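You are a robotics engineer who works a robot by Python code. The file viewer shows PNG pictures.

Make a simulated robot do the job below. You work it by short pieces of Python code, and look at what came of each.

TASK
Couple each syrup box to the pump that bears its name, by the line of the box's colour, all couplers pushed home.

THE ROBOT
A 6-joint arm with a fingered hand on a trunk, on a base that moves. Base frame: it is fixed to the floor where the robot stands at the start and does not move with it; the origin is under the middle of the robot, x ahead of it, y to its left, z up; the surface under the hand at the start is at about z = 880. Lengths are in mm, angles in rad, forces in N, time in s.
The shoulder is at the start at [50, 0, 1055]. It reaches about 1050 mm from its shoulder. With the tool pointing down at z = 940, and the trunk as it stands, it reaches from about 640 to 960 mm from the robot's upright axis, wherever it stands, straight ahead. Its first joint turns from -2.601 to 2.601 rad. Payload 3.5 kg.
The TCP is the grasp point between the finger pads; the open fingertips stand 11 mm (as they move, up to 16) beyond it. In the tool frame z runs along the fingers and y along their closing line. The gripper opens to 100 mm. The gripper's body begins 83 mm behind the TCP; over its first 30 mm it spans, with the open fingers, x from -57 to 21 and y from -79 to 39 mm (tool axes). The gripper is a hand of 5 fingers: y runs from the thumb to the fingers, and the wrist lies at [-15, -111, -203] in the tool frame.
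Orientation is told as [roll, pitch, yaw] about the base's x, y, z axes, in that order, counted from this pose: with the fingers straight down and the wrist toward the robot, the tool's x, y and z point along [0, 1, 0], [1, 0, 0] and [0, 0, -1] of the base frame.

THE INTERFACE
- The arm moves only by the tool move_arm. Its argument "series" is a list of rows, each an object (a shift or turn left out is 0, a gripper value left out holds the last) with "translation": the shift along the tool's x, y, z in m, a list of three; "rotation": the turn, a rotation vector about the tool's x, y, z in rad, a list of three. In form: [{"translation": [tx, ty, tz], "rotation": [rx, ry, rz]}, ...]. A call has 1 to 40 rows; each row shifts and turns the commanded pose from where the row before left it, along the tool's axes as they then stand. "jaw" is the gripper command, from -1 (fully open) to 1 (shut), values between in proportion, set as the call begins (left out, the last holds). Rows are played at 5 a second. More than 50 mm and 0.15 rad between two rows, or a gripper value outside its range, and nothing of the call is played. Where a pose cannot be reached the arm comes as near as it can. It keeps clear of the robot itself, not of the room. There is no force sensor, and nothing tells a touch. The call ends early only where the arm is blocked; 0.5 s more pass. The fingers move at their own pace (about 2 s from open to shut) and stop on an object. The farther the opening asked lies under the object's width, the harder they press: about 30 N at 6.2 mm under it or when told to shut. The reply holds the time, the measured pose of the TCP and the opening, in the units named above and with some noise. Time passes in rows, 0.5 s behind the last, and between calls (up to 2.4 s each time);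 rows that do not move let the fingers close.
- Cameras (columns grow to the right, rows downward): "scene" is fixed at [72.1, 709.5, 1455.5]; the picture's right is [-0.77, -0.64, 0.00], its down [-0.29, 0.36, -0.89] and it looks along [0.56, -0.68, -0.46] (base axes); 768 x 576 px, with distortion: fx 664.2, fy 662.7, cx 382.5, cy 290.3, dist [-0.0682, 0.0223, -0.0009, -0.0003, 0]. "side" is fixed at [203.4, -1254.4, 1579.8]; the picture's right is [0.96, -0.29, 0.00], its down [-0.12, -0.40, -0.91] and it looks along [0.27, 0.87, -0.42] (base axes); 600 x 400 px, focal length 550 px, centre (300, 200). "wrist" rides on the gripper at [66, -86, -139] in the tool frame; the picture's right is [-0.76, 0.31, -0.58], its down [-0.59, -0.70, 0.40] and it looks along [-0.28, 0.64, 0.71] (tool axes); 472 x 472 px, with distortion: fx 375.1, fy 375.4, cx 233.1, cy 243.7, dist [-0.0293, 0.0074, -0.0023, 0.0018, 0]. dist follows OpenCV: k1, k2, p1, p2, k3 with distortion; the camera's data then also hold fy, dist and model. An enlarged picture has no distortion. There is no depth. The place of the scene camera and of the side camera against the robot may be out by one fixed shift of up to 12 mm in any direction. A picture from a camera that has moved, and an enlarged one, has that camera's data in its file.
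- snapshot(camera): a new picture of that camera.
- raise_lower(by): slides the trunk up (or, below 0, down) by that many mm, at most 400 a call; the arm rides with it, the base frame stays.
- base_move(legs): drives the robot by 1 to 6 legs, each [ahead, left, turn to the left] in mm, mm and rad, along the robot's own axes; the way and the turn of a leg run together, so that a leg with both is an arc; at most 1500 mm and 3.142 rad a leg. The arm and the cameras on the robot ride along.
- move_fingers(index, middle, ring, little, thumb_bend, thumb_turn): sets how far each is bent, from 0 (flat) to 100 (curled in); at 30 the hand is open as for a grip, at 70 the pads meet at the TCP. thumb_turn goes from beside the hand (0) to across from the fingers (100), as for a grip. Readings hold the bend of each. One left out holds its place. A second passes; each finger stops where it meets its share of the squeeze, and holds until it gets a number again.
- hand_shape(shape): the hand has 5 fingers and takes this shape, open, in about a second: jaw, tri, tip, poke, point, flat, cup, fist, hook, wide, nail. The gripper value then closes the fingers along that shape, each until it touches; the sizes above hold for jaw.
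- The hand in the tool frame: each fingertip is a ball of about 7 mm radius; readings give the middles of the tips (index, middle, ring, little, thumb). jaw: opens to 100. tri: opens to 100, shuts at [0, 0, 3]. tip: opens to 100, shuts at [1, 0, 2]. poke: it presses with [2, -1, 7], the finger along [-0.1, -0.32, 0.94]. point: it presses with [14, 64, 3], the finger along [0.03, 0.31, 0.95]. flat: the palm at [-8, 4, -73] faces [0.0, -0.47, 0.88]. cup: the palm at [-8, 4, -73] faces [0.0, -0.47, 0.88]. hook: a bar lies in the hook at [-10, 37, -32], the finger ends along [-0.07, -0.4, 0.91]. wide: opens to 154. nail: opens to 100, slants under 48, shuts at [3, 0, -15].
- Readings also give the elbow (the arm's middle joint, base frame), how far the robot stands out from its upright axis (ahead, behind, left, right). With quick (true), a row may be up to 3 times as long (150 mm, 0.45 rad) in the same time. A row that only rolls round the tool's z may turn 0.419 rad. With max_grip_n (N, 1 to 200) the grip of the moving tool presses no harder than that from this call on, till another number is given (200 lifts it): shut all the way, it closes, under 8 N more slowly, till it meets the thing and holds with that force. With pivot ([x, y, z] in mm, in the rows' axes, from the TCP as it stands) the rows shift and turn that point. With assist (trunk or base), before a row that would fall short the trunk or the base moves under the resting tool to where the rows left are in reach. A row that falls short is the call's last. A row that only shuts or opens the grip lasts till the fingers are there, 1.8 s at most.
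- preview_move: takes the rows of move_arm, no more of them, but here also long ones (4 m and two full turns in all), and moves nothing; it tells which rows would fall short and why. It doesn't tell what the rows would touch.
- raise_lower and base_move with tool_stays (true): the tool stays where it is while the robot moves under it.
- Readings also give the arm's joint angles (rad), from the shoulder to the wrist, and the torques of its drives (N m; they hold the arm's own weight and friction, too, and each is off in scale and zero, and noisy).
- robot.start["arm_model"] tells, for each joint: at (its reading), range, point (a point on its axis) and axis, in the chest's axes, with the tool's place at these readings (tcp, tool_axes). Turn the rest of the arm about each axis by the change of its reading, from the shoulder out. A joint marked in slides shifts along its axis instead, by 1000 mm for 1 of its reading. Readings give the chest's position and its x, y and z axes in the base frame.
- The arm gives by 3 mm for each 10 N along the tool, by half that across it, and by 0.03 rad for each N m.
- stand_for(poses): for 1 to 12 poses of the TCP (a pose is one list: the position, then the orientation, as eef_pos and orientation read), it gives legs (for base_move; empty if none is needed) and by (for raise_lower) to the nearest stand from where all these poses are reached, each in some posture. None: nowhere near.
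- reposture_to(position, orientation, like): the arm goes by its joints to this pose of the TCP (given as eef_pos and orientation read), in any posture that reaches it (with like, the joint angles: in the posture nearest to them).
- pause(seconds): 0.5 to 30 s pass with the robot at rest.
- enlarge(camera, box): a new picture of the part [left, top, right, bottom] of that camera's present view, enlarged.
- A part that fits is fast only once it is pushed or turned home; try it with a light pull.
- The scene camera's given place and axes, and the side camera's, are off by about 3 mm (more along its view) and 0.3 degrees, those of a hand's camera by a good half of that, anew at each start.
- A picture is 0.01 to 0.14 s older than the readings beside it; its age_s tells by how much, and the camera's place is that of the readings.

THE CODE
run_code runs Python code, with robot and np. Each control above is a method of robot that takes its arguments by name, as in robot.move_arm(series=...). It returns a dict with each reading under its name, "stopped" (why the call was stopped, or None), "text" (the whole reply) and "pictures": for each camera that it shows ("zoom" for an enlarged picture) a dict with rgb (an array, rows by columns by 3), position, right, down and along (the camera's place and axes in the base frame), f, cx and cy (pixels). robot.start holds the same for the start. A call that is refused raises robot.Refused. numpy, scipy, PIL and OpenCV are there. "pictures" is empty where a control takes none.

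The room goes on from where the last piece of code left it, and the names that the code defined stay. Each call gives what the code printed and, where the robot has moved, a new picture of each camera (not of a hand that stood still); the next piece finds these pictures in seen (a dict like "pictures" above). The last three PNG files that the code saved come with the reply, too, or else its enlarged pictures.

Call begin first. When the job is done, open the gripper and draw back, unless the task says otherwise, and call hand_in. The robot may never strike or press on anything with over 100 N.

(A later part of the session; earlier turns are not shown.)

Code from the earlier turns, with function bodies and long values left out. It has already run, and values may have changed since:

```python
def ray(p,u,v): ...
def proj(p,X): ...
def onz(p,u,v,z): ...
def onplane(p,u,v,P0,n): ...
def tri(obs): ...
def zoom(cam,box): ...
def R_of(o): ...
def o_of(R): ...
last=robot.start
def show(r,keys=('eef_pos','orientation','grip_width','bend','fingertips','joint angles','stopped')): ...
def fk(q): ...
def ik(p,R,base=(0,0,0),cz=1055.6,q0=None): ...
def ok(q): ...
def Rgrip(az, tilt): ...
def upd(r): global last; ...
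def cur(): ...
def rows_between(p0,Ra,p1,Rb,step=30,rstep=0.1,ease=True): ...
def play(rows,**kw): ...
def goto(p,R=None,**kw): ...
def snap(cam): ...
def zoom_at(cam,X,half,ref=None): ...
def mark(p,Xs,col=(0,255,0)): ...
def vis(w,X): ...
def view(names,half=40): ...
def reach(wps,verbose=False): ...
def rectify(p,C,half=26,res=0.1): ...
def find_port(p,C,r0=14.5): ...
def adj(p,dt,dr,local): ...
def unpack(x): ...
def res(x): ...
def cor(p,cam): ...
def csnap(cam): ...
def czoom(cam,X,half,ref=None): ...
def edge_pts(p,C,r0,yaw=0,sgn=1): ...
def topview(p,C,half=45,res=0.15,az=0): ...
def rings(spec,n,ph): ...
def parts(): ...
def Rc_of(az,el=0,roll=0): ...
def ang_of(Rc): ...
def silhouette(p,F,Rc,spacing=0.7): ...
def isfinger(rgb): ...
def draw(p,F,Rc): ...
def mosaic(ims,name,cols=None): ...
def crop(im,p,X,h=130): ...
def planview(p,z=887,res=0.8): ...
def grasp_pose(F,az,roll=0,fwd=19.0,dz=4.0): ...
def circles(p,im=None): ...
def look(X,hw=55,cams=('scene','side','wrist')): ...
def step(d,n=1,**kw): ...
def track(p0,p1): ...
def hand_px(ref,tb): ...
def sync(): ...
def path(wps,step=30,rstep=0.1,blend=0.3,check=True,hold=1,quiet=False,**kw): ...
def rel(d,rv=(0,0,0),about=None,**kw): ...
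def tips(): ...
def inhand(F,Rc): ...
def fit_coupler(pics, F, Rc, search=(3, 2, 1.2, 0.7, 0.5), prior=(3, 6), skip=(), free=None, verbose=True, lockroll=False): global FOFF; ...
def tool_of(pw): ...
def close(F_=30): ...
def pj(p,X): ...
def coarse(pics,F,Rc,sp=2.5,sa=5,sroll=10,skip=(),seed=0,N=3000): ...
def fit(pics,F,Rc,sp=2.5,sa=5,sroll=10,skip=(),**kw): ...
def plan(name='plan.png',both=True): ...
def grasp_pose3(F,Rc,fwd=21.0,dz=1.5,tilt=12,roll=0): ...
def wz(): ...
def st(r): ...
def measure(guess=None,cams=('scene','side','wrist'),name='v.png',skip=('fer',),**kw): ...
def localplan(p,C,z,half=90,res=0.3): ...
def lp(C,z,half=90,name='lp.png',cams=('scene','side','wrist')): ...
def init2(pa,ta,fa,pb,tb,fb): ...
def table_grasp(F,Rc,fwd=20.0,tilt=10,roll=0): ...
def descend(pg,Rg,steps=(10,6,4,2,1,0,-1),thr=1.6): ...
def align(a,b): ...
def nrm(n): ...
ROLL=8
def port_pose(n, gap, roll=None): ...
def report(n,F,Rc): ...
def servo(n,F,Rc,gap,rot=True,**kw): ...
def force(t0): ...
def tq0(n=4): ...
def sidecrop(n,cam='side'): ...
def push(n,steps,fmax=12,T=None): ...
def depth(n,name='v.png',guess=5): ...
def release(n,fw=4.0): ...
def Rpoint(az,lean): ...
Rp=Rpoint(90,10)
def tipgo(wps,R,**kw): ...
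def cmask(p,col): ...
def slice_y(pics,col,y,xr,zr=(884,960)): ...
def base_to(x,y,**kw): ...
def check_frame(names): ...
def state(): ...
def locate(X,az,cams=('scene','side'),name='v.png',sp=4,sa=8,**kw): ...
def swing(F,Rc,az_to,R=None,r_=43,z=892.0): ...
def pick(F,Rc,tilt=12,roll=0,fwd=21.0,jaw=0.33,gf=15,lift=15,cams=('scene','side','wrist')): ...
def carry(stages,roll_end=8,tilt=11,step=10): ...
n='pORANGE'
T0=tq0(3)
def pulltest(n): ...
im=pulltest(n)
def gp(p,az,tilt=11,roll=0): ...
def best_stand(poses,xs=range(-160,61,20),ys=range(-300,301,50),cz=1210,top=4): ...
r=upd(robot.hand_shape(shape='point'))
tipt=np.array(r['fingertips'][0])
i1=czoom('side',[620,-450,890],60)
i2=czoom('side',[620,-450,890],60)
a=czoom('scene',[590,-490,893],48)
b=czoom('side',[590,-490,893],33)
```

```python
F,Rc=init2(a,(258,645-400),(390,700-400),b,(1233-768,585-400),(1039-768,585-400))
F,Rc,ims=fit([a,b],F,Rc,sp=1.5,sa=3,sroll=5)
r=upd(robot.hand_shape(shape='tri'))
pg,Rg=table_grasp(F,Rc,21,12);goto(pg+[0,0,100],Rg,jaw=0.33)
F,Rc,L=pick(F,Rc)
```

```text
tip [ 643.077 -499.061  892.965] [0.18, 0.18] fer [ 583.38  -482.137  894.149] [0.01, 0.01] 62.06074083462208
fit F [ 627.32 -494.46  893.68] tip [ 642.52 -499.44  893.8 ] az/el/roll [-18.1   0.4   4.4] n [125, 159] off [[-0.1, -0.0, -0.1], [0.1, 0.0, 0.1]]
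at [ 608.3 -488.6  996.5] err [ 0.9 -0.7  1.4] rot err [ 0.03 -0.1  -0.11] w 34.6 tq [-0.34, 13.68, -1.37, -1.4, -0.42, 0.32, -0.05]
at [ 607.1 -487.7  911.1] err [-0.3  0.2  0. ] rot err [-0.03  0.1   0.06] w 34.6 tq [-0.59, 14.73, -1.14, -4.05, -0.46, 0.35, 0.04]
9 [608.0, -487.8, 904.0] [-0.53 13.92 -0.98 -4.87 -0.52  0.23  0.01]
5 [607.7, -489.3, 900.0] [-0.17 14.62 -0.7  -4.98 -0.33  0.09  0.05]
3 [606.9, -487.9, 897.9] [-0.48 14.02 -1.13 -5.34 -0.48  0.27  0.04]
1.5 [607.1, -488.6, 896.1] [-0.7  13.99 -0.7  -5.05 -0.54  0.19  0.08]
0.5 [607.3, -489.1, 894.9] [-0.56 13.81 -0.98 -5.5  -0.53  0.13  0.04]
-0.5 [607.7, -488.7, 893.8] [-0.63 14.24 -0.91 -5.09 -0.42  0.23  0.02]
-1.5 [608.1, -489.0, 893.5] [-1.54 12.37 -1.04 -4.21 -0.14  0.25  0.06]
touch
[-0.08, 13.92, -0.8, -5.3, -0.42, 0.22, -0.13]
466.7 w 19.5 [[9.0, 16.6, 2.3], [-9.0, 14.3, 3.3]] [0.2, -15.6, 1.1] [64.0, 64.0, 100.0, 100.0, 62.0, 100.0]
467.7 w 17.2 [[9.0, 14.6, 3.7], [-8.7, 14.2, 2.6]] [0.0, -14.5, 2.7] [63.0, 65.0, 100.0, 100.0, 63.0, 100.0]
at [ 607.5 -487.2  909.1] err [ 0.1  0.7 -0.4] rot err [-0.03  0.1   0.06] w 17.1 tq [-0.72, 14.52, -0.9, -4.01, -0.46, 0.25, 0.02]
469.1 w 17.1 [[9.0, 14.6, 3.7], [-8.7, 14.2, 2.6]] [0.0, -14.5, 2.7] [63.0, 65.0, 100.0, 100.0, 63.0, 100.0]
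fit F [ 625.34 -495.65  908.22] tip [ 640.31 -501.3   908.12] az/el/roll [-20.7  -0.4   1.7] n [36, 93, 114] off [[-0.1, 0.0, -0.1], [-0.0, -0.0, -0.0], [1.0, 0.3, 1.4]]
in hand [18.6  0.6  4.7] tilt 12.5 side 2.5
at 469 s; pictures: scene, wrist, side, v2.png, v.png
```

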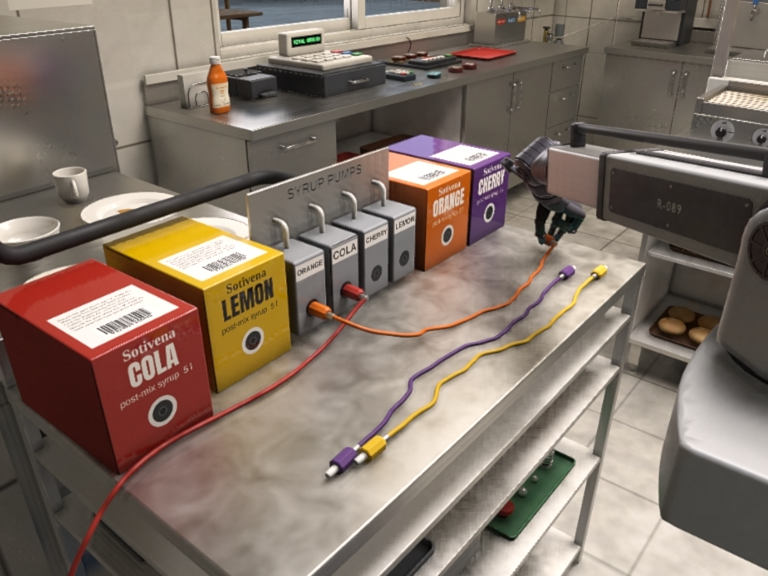

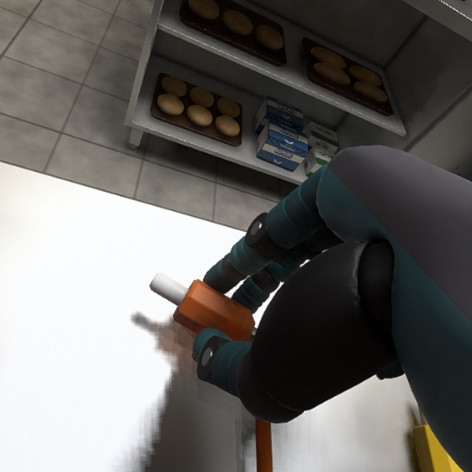

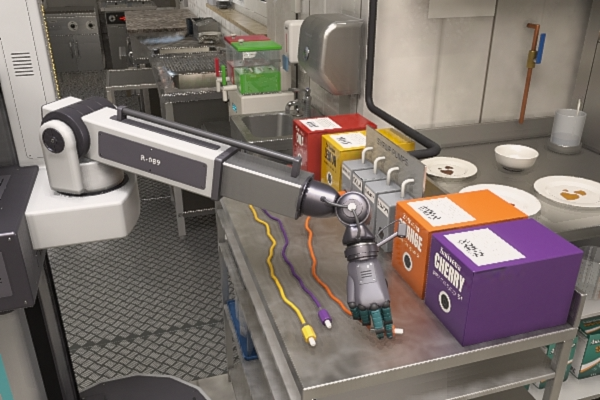

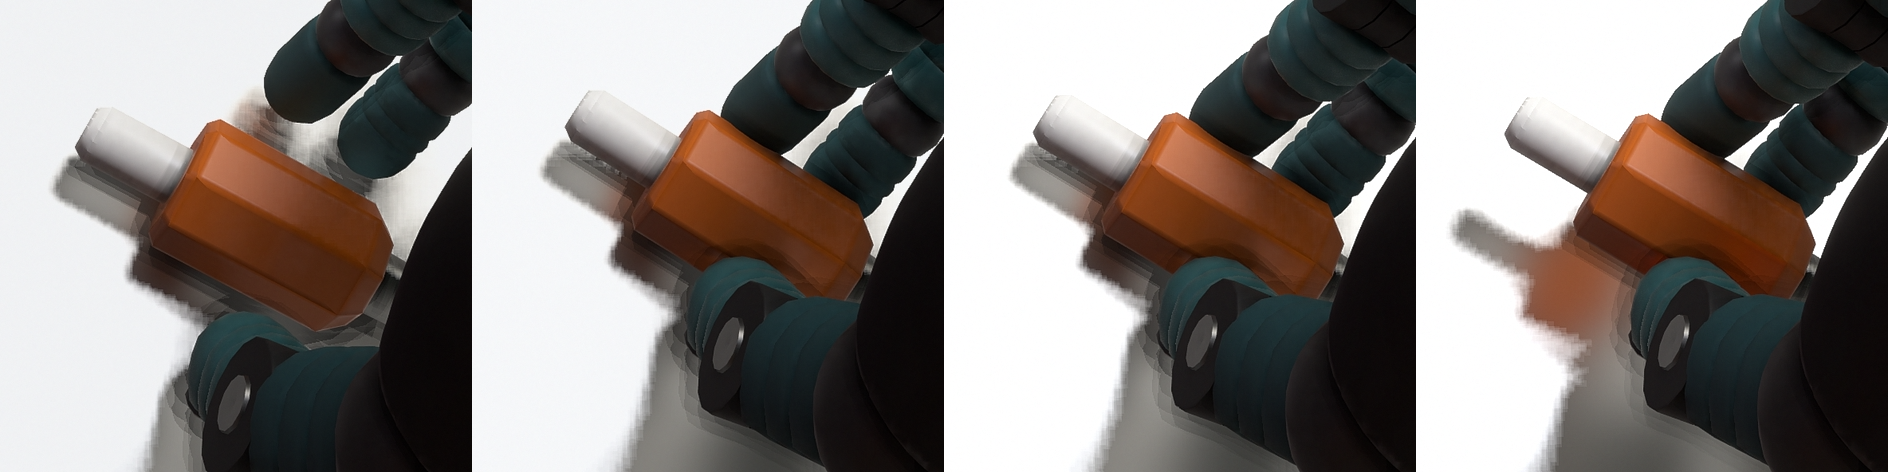

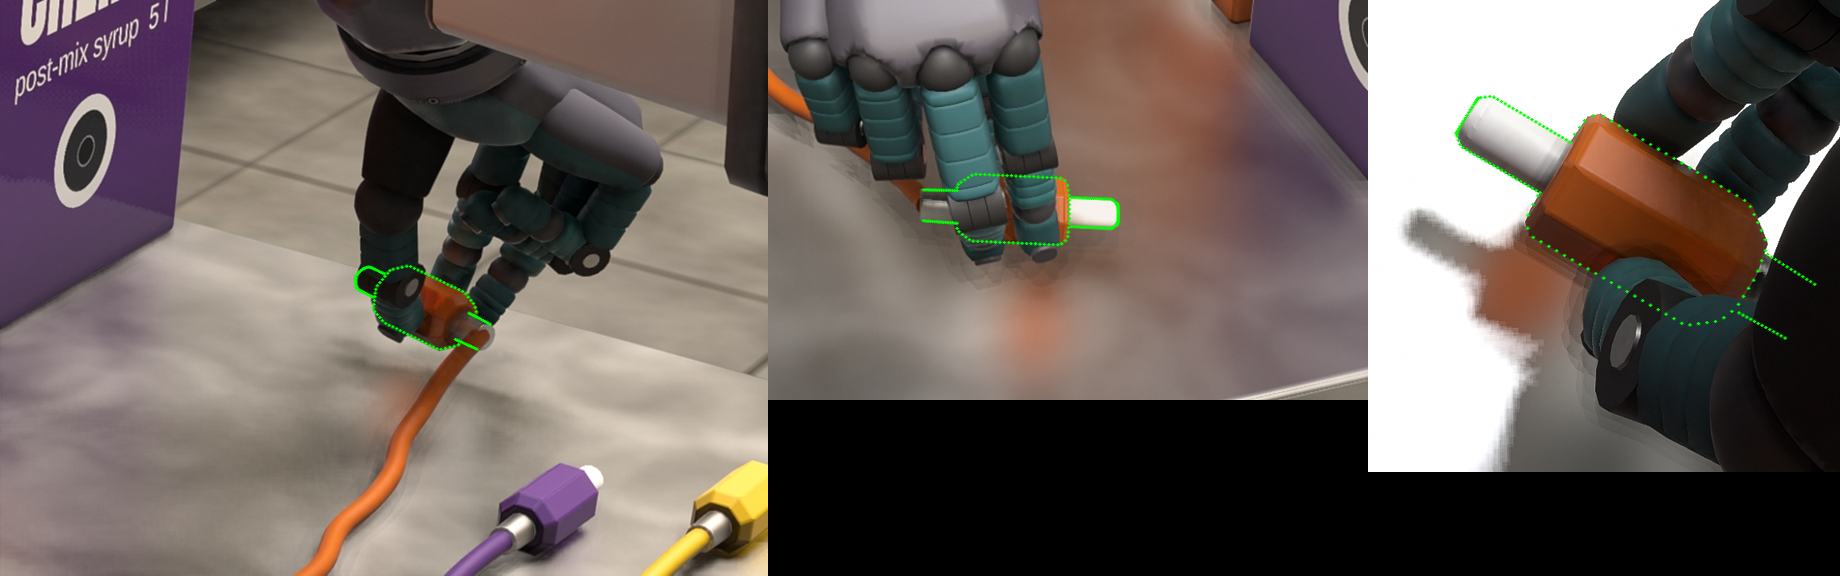

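```python
n='bORANGE'
p1,R1=port_pose(n,14)
carry([([660,-475,935],-10),([685,-420,941],0),([690,-370,941],0)],roll_end=6)
plan()
```

```text
471.2 w 16.1 [[9.0, 14.6, 3.7], [-8.7, 14.2, 2.6]] [0.0, -14.5, 2.7] [62.0, 65.0, 100.0, 100.0, 63.0, 100.0]
473.7 w 15.8 [[9.0, 14.6, 3.7], [-8.7, 14.2, 2.6]] [0.0, -14.5, 2.7] [62.0, 65.0, 100.0, 100.0, 63.0, 100.0]
475.5 w 15.8 [[9.0, 14.6, 3.7], [-8.7, 14.2, 2.6]] [0.0, -14.5, 2.7] [62.0, 65.0, 100.0, 100.0, 63.0, 100.0]
at 476 s; pictures: scene, wrist, side, v2.png, plan.png
```

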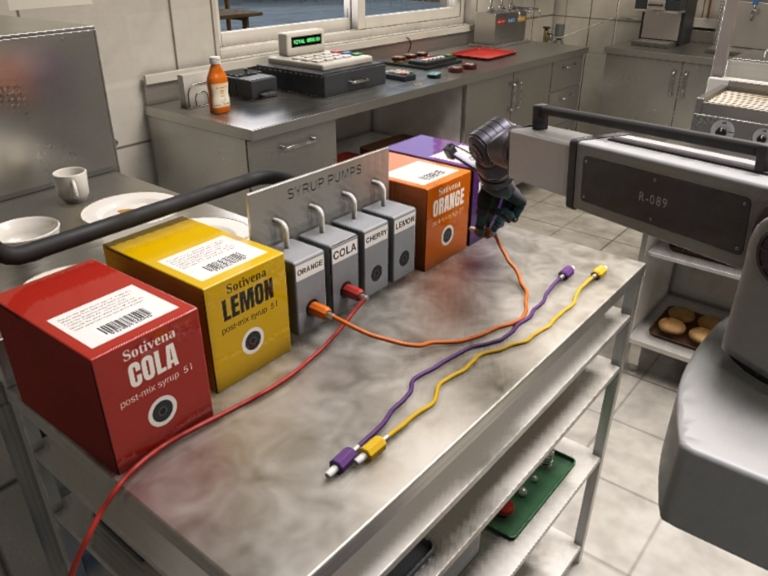

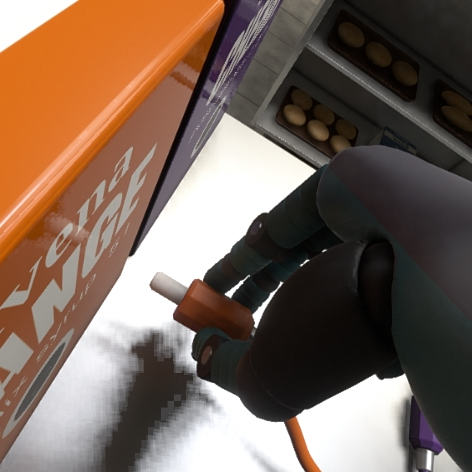

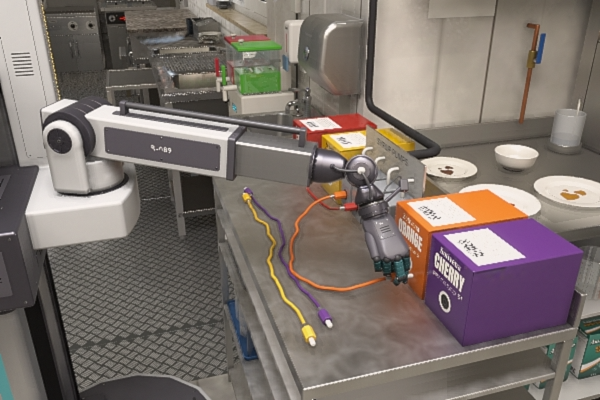

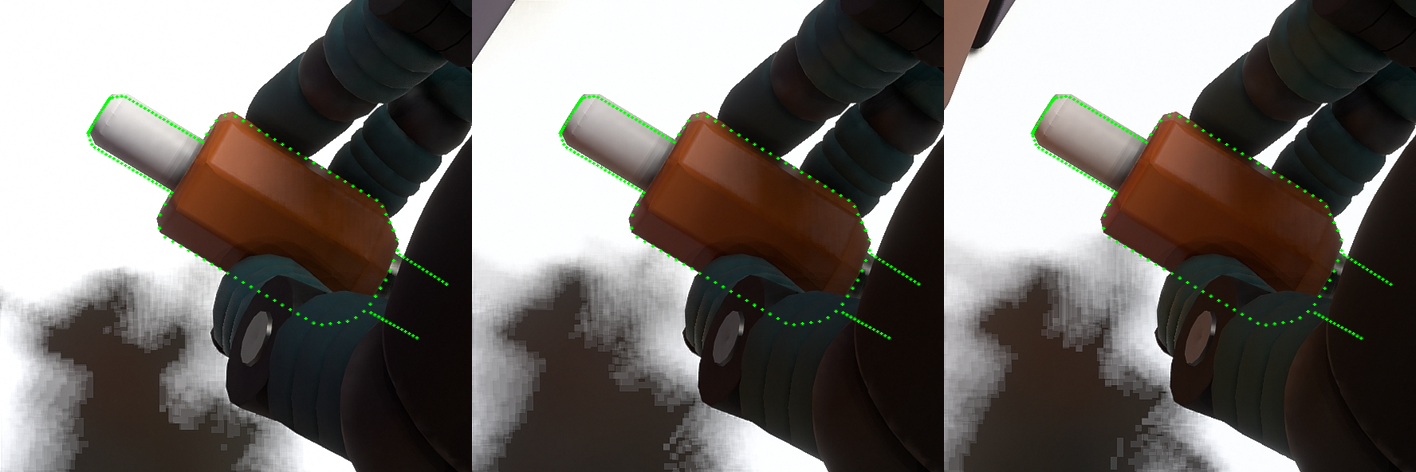

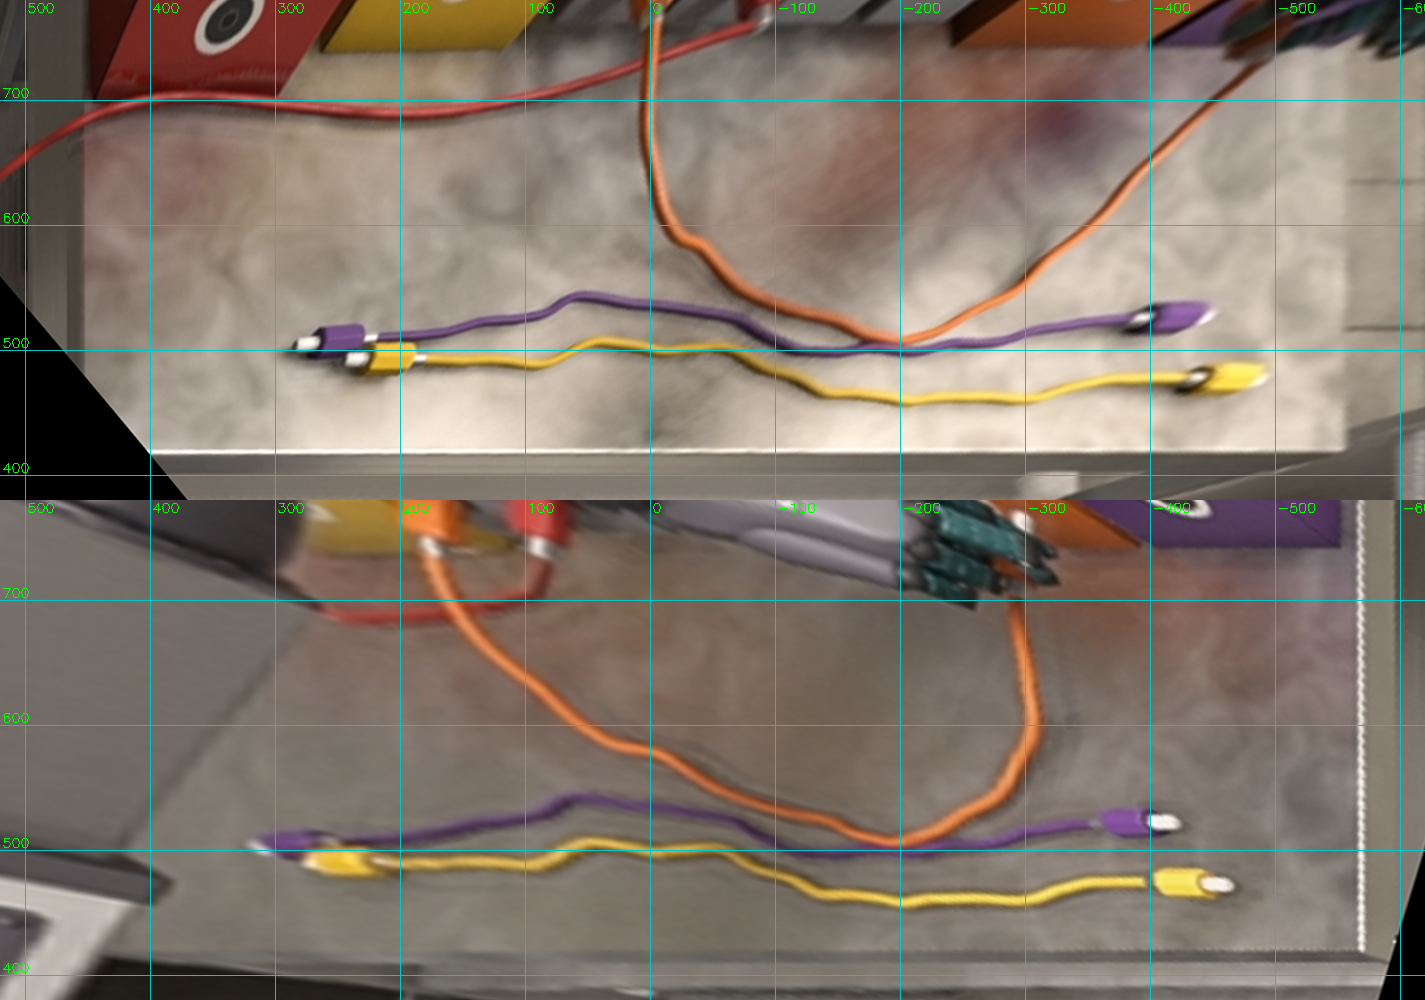

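```python
import inspect
n='bORANGE'
p1,R1=port_pose(n,14);print(p1,cur()[0],ROLL)
goto(p1,R1,step=10,rstep=0.06)
F,Rc,L=measure();report(n,F,Rc)
```

```text
[ 692.844 -317.186  939.267] [ 690.  -370.2  942. ] 8
at [ 692.3 -317.3  939.7] err [-0.5 -0.1  0.4] rot err [ 0.15 -0.19 -0.11] w 15.8 tq [0.04, 12.84, -1.29, -3.21, -0.24, 0.38, 0.04]
fit F [ 712.25 -318.14  938.65] tip [ 728.25 -318.23  938.71] az/el/roll [-0.3  0.2  9.1] n [94, 73, 114] off [[-0.1, -0.0, -0.0], [-0.0, 0.0, -0.0], [1.4, -0.0, 0.8]]
in hand [18.9  1.   4.7] tilt 12.4 side 2.9
bORANGE: tip gap 13.79 left -1.40 up -0.04; axis left -0.4 up 0.2
at 478 s; pictures: scene, wrist, side, v.png
```

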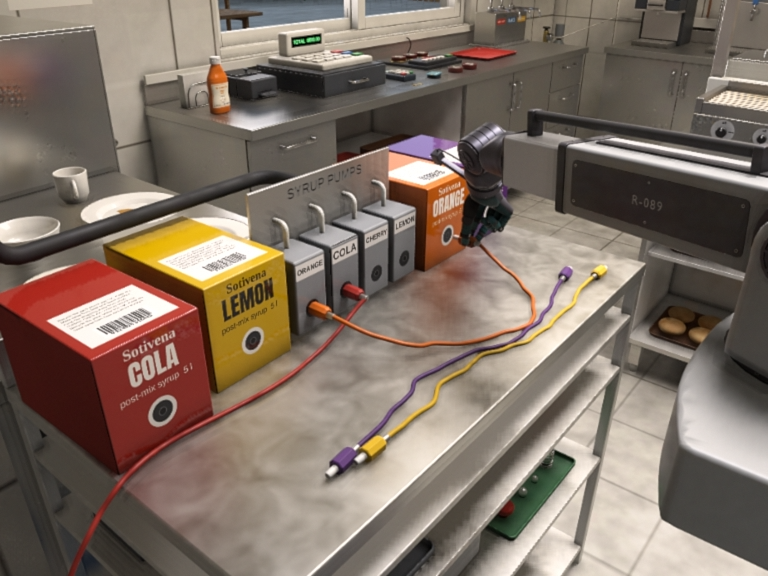

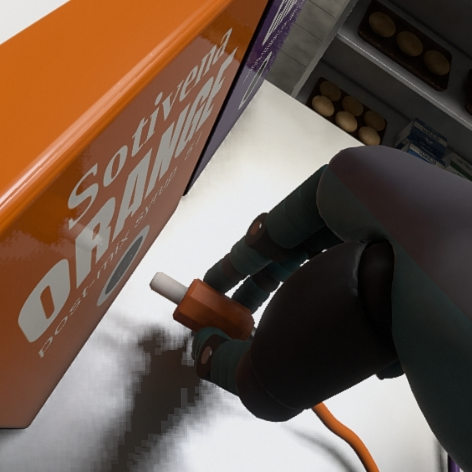

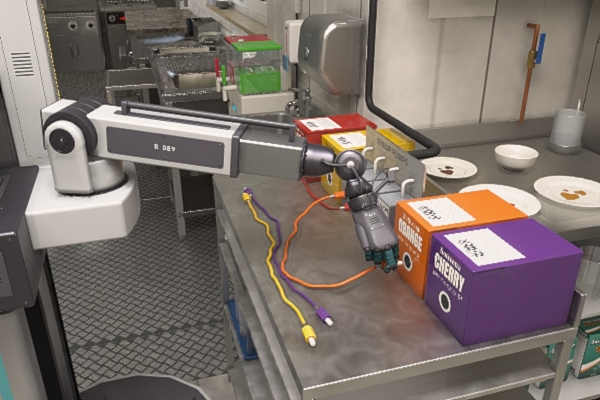

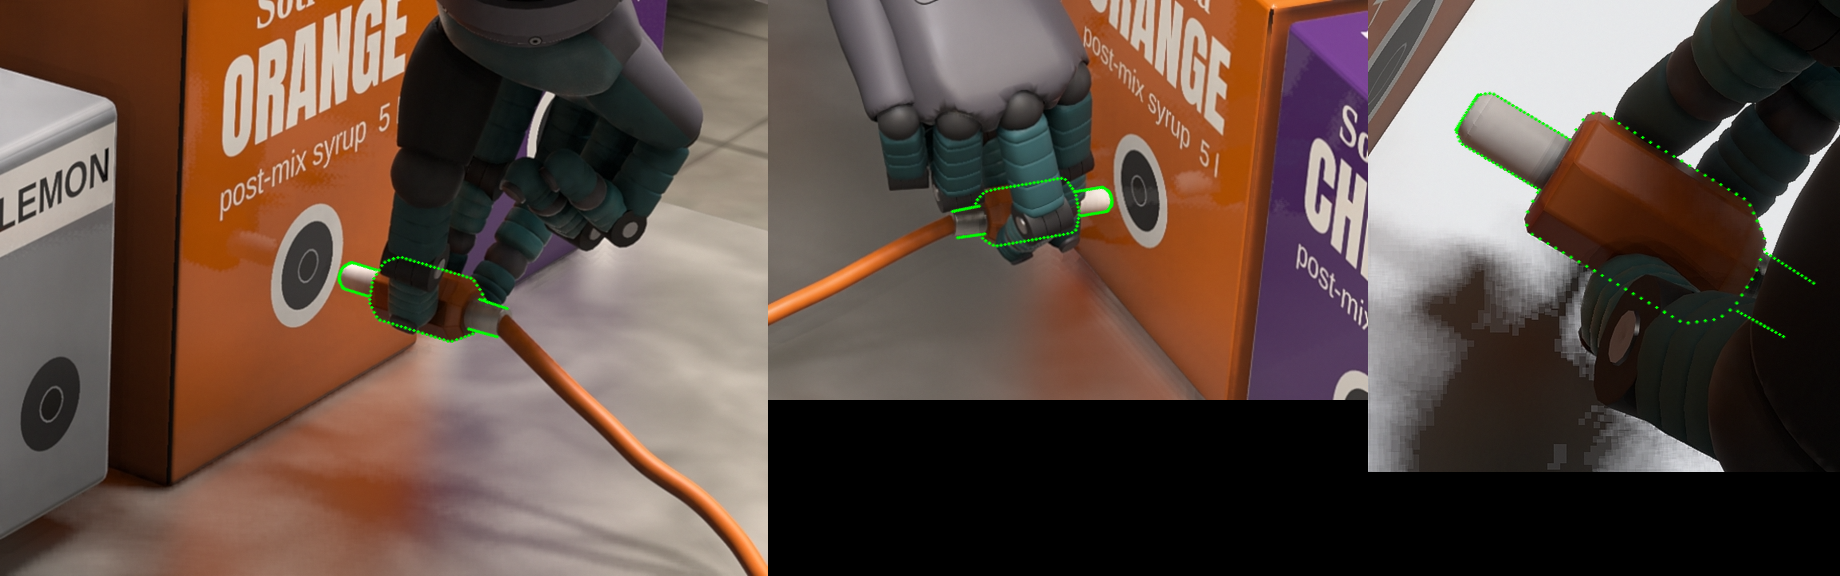

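```python
servo(n,F,Rc,3.5)
F,Rc,L=measure();report(n,F,Rc)
```

```text
at [ 702.8 -316.1  939. ] err [-0.2 -0.  -0.6] rot err [-0.   -0.42  0.04] w 15.8 tq [-0.35, 13.38, -0.83, -3.37, -0.24, 0.38, 0.03]
fit F [ 722.78 -316.54  938.15] tip [ 738.78 -316.57  938.15] az/el/roll [-0.1  0.   4.3] n [87, 76, 119] off [[-0.1, 0.0, -0.1], [0.0, -0.0, -0.0], [0.3, 0.4, 1.2]]
in hand [18.6  1.   5. ] tilt 12.6 side 3.2
bORANGE: tip gap 3.27 left 0.24 up -0.60; axis left -0.2 up 0.0
at 479 s; pictures: scene, wrist, side, v.png
```

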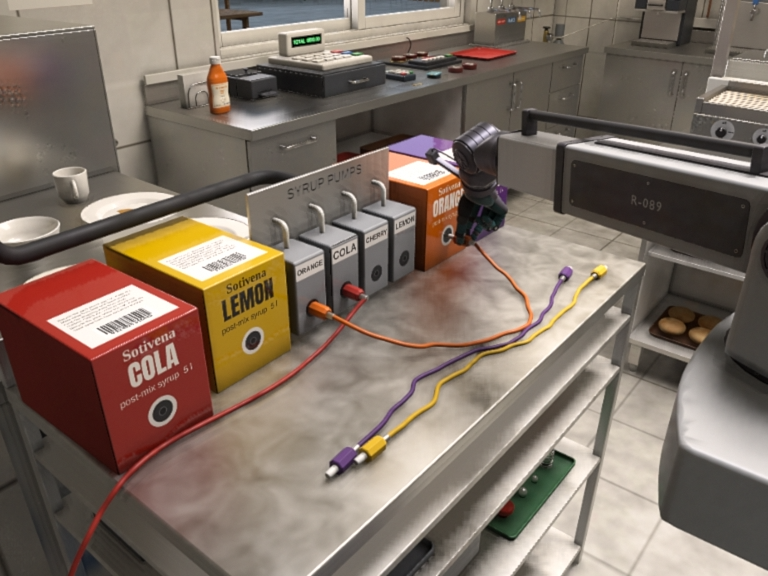

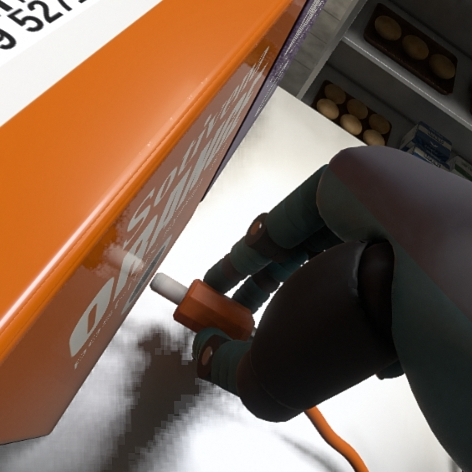

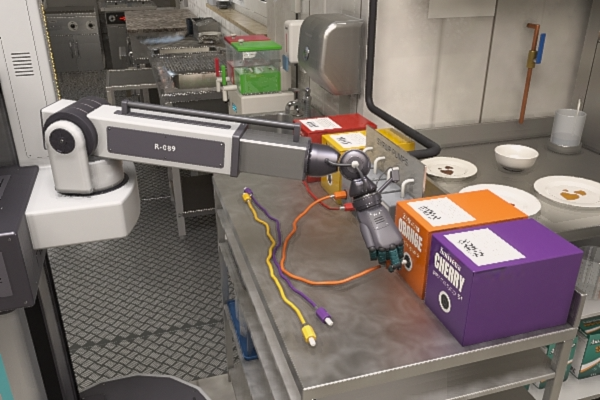

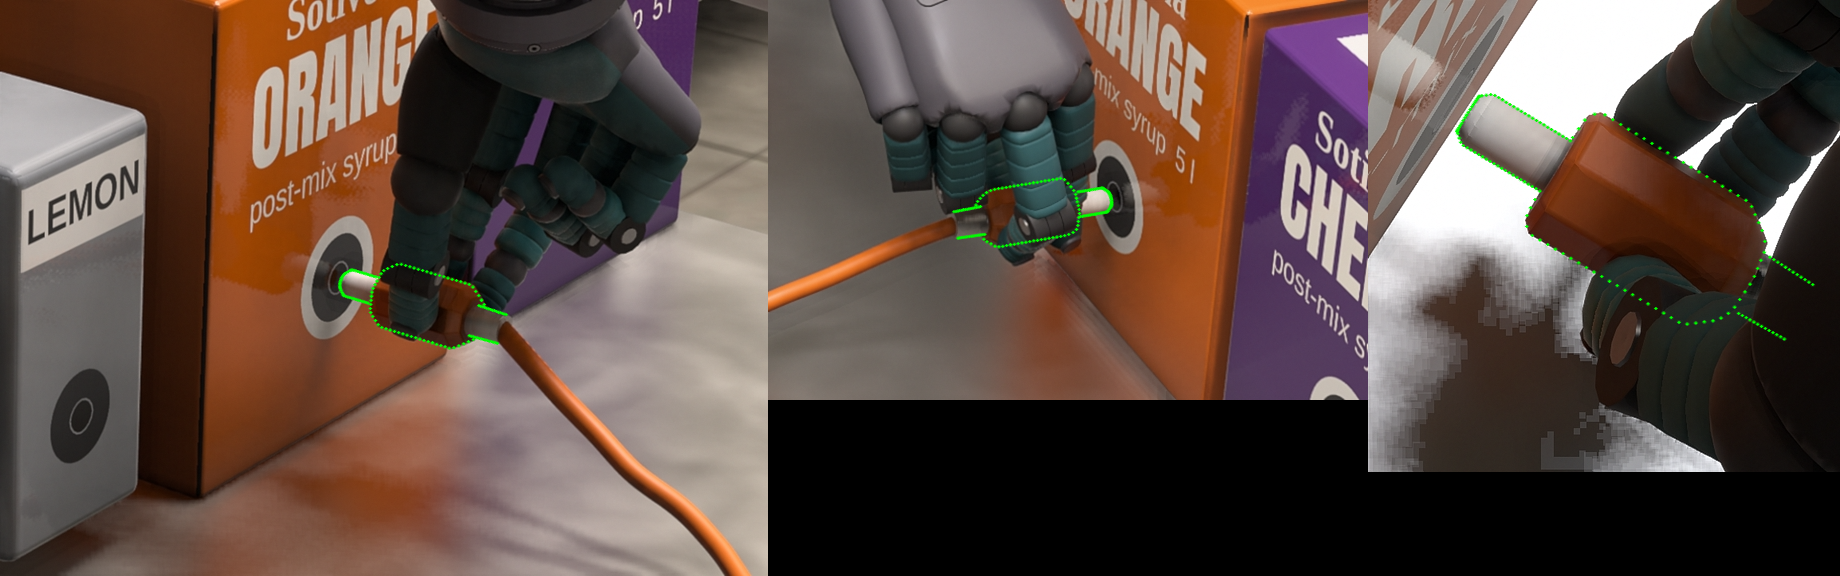

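```python
servo(n,F,Rc,1.5,rot=False)
T0=tq0(3)
push(n,[3,3,3,3],7)
depth(n,'v2.png',6)
pc=cur()[0]+cur()[1]@np.array([66,-86,-139.]);print(pc)
mosaic([czoom('scene',pc,80),czoom('side',pc,60)],'v3.png',2)
```

```text
at [ 705.1 -316.   941.1] err [0.4 0.3 0.9] rot err [-0.   -0.42  0.04] w 15.8 tq [0.17, 13.7, -1.3, -3.35, -0.2, 0.44, 0.1]
3 [708.6, -315.0, 940.9] [0.9 1.3 0.7] F [ 0.3 -0.1 -0.2] 15.8
3 [710.9, -316.5, 940.2] [ 0.2 -0.2  0. ] F [ 2.  -0.6 -0.5] 17.1
3 [711.8, -315.3, 940.3] [-1.9  1.   0.1] F [ 5.2  0.8 -0.2] 17.2
3 [715.8, -314.8, 940.1] [-0.9  1.5 -0.1] F [4.1 1.1 0.9] 17.2
fit F [ 734.85 -315.84  939.37] tip [ 750.84 -316.08  939.16] az/el/roll [-0.9 -0.7  4.3] n [69, 44] off [[-0.0, 0.0, -0.0], [0.0, -0.0, 0.0]]
body to face 7.19
[ 745.448 -248.829 1100.854]
at 488 s; pictures: scene, wrist, side, v.png, v2.png, v3.png
```

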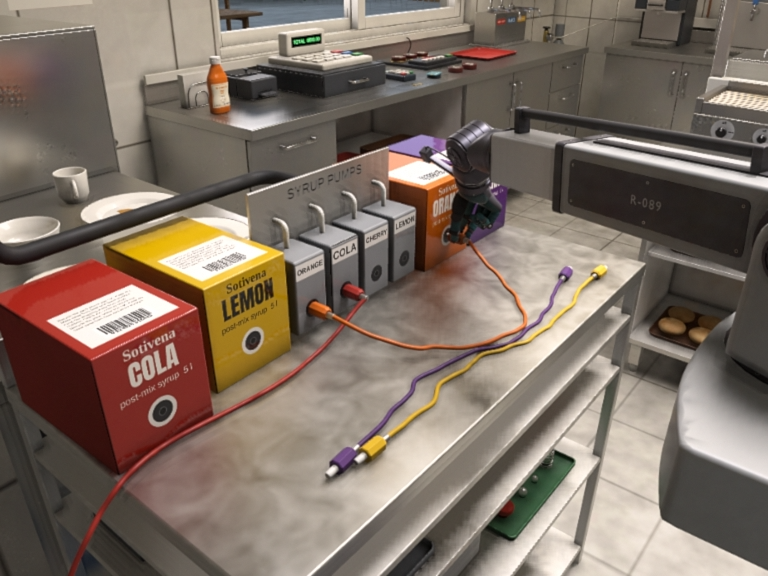

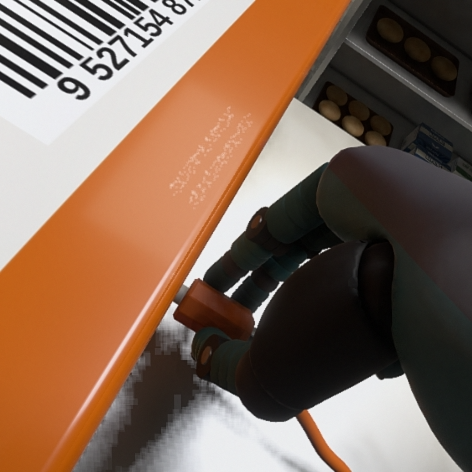

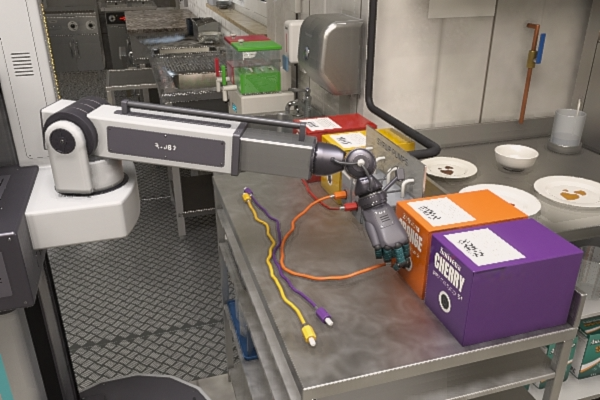

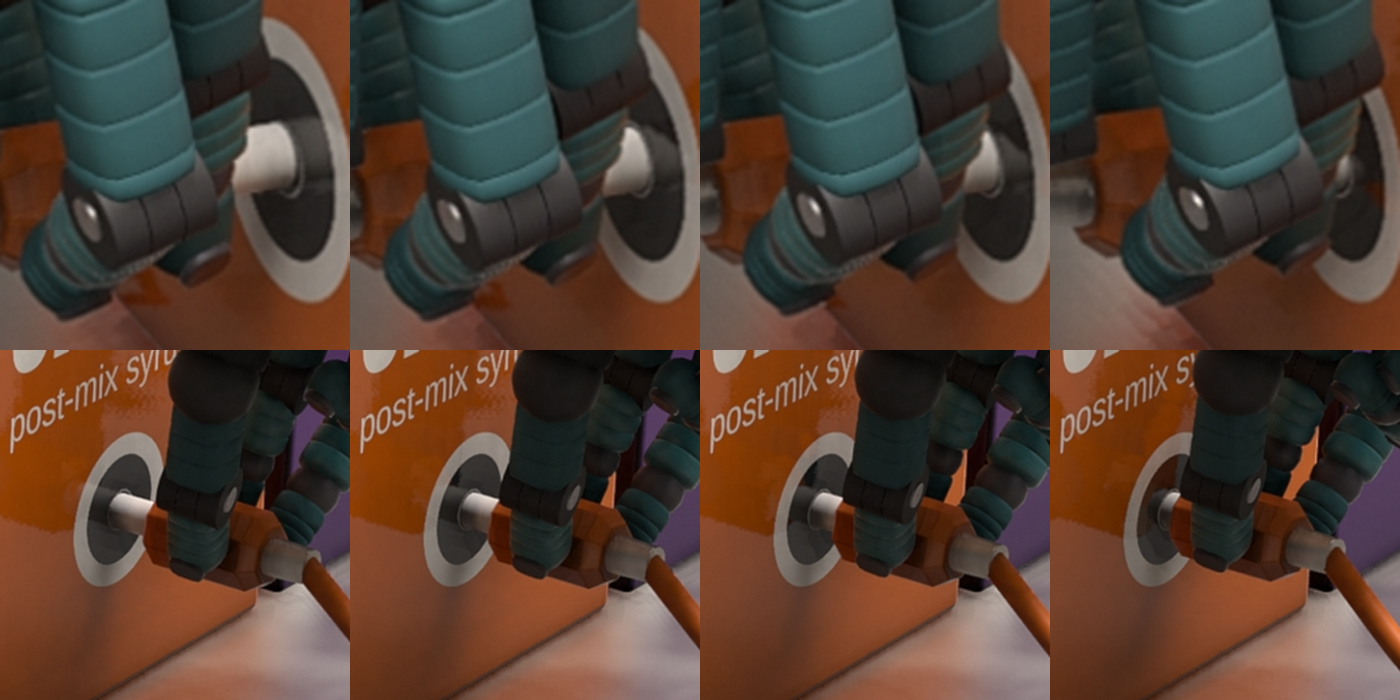

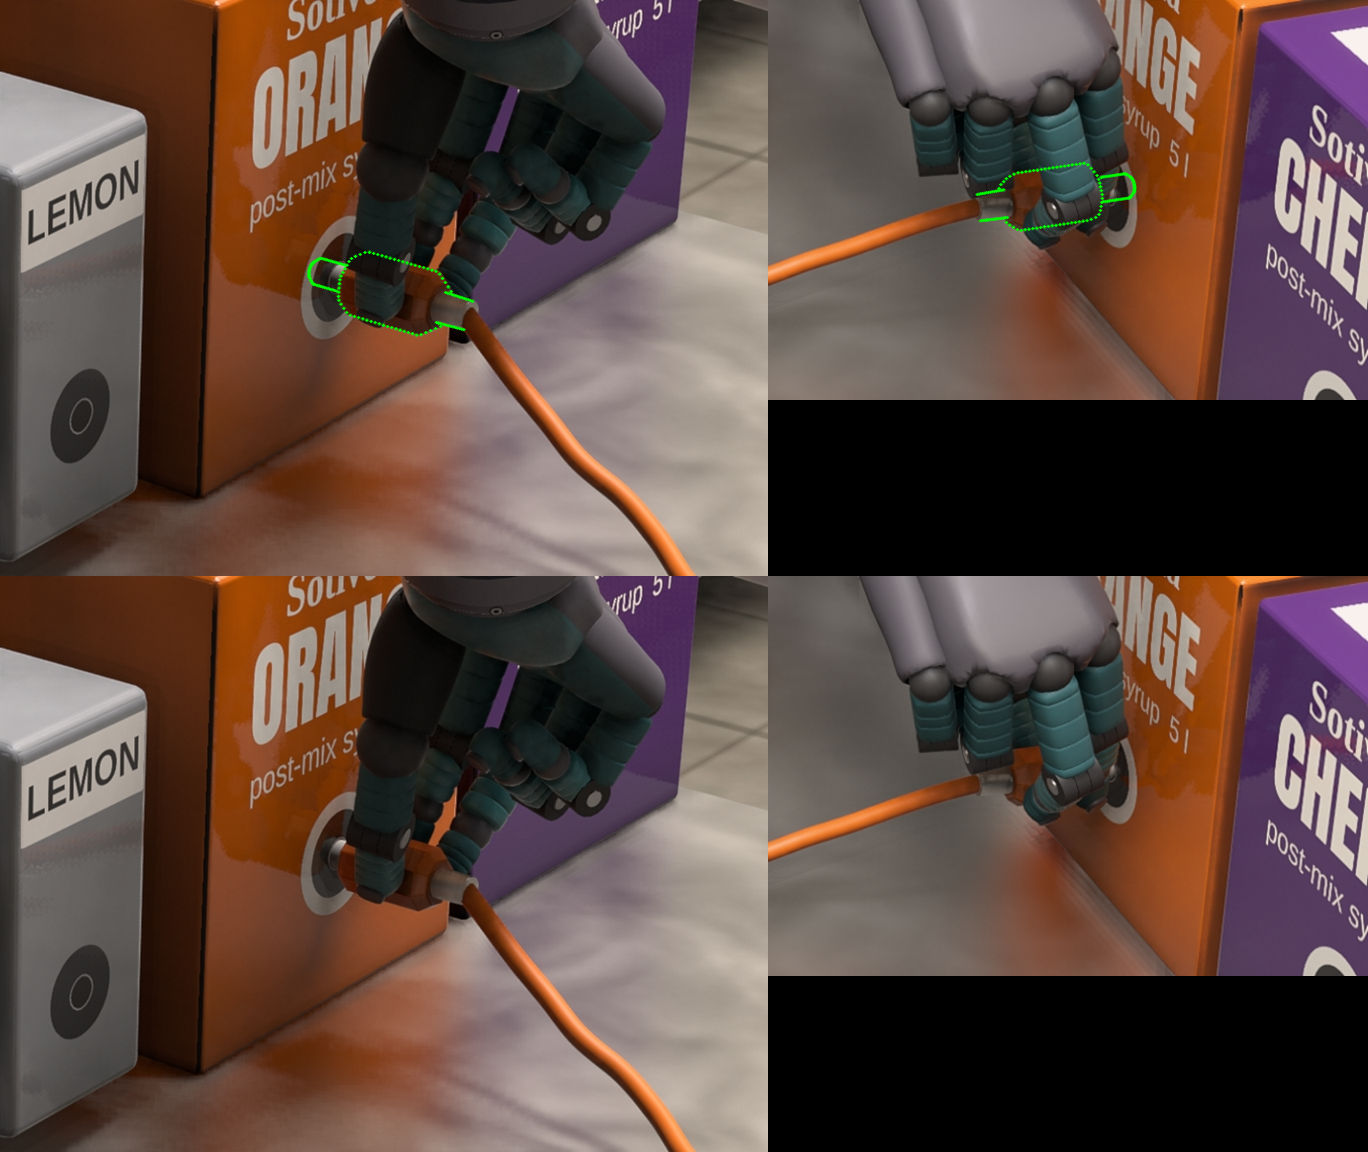

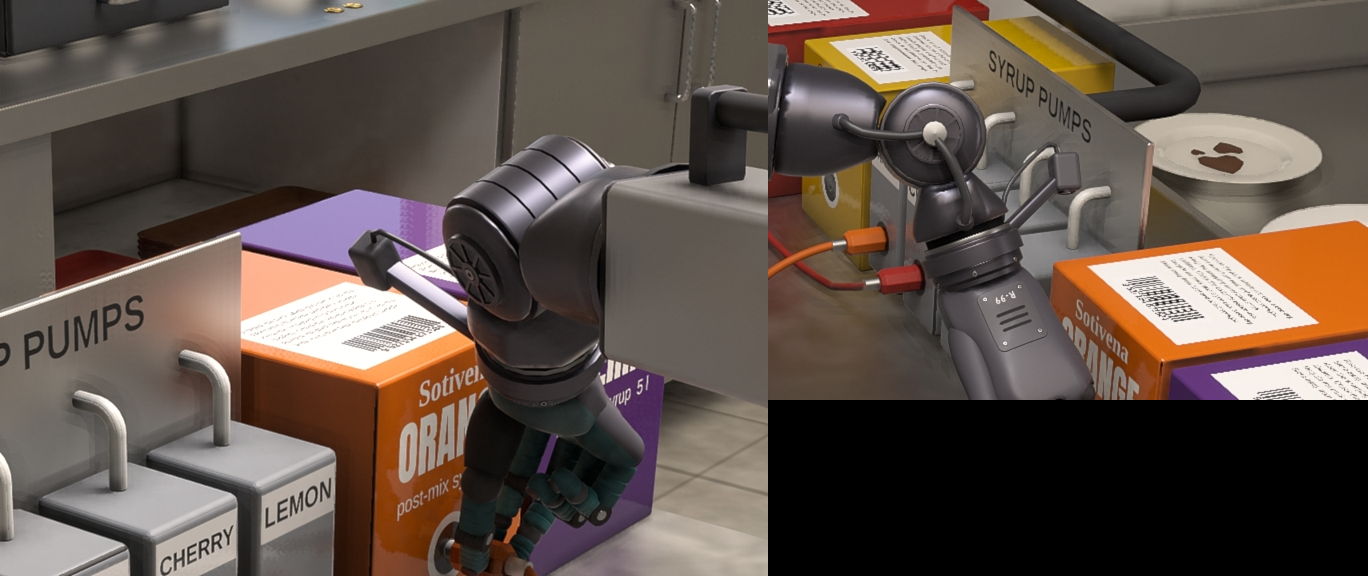

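```python
upd(robot.move_arm(series=[{}]*2,jaw=1,max_grip_n=20))
push(n,[3,2.5,2.5,2,1.5,1.5],15)
depth(n,'v2.png',1)
```

```text
3 [716.9, -315.4, 940.5] [-2.8  0.9  0.3] F [ 7.9  1.6 -0.3] 15.2
2.5 [718.8, -315.5, 940.4] [-3.4  0.8  0.2] F [10.4  1.2 -1. ] 15.3
2.5 [723.0, -316.4, 940.6] [-1.7 -0.1  0.4] F [9.9 1.8 0.2] 15.7
2 [722.2, -316.1, 940.1] [-4.5  0.1 -0.1] F [10.7  2.7  1.4] 15.7
1.5 [724.6, -316.0, 939.9] [-3.6  0.2 -0.3] F [12.8  2.6  1.6] 15.7
1.5 [725.0, -316.1, 939.8] [-4.7  0.1 -0.4] F [15.6  2.   1.9] 15.7
fit F [ 741.19 -316.79  938.81] tip [ 757.19 -316.97  938.45] az/el/roll [-0.7 -1.3  1. ] n [62, 49] off [[0.1, 0.0, 0.1], [-0.1, -0.0, -0.1]]
body to face 0.85
at 495 s; pictures: scene, wrist, side, v.png, v2.png
```

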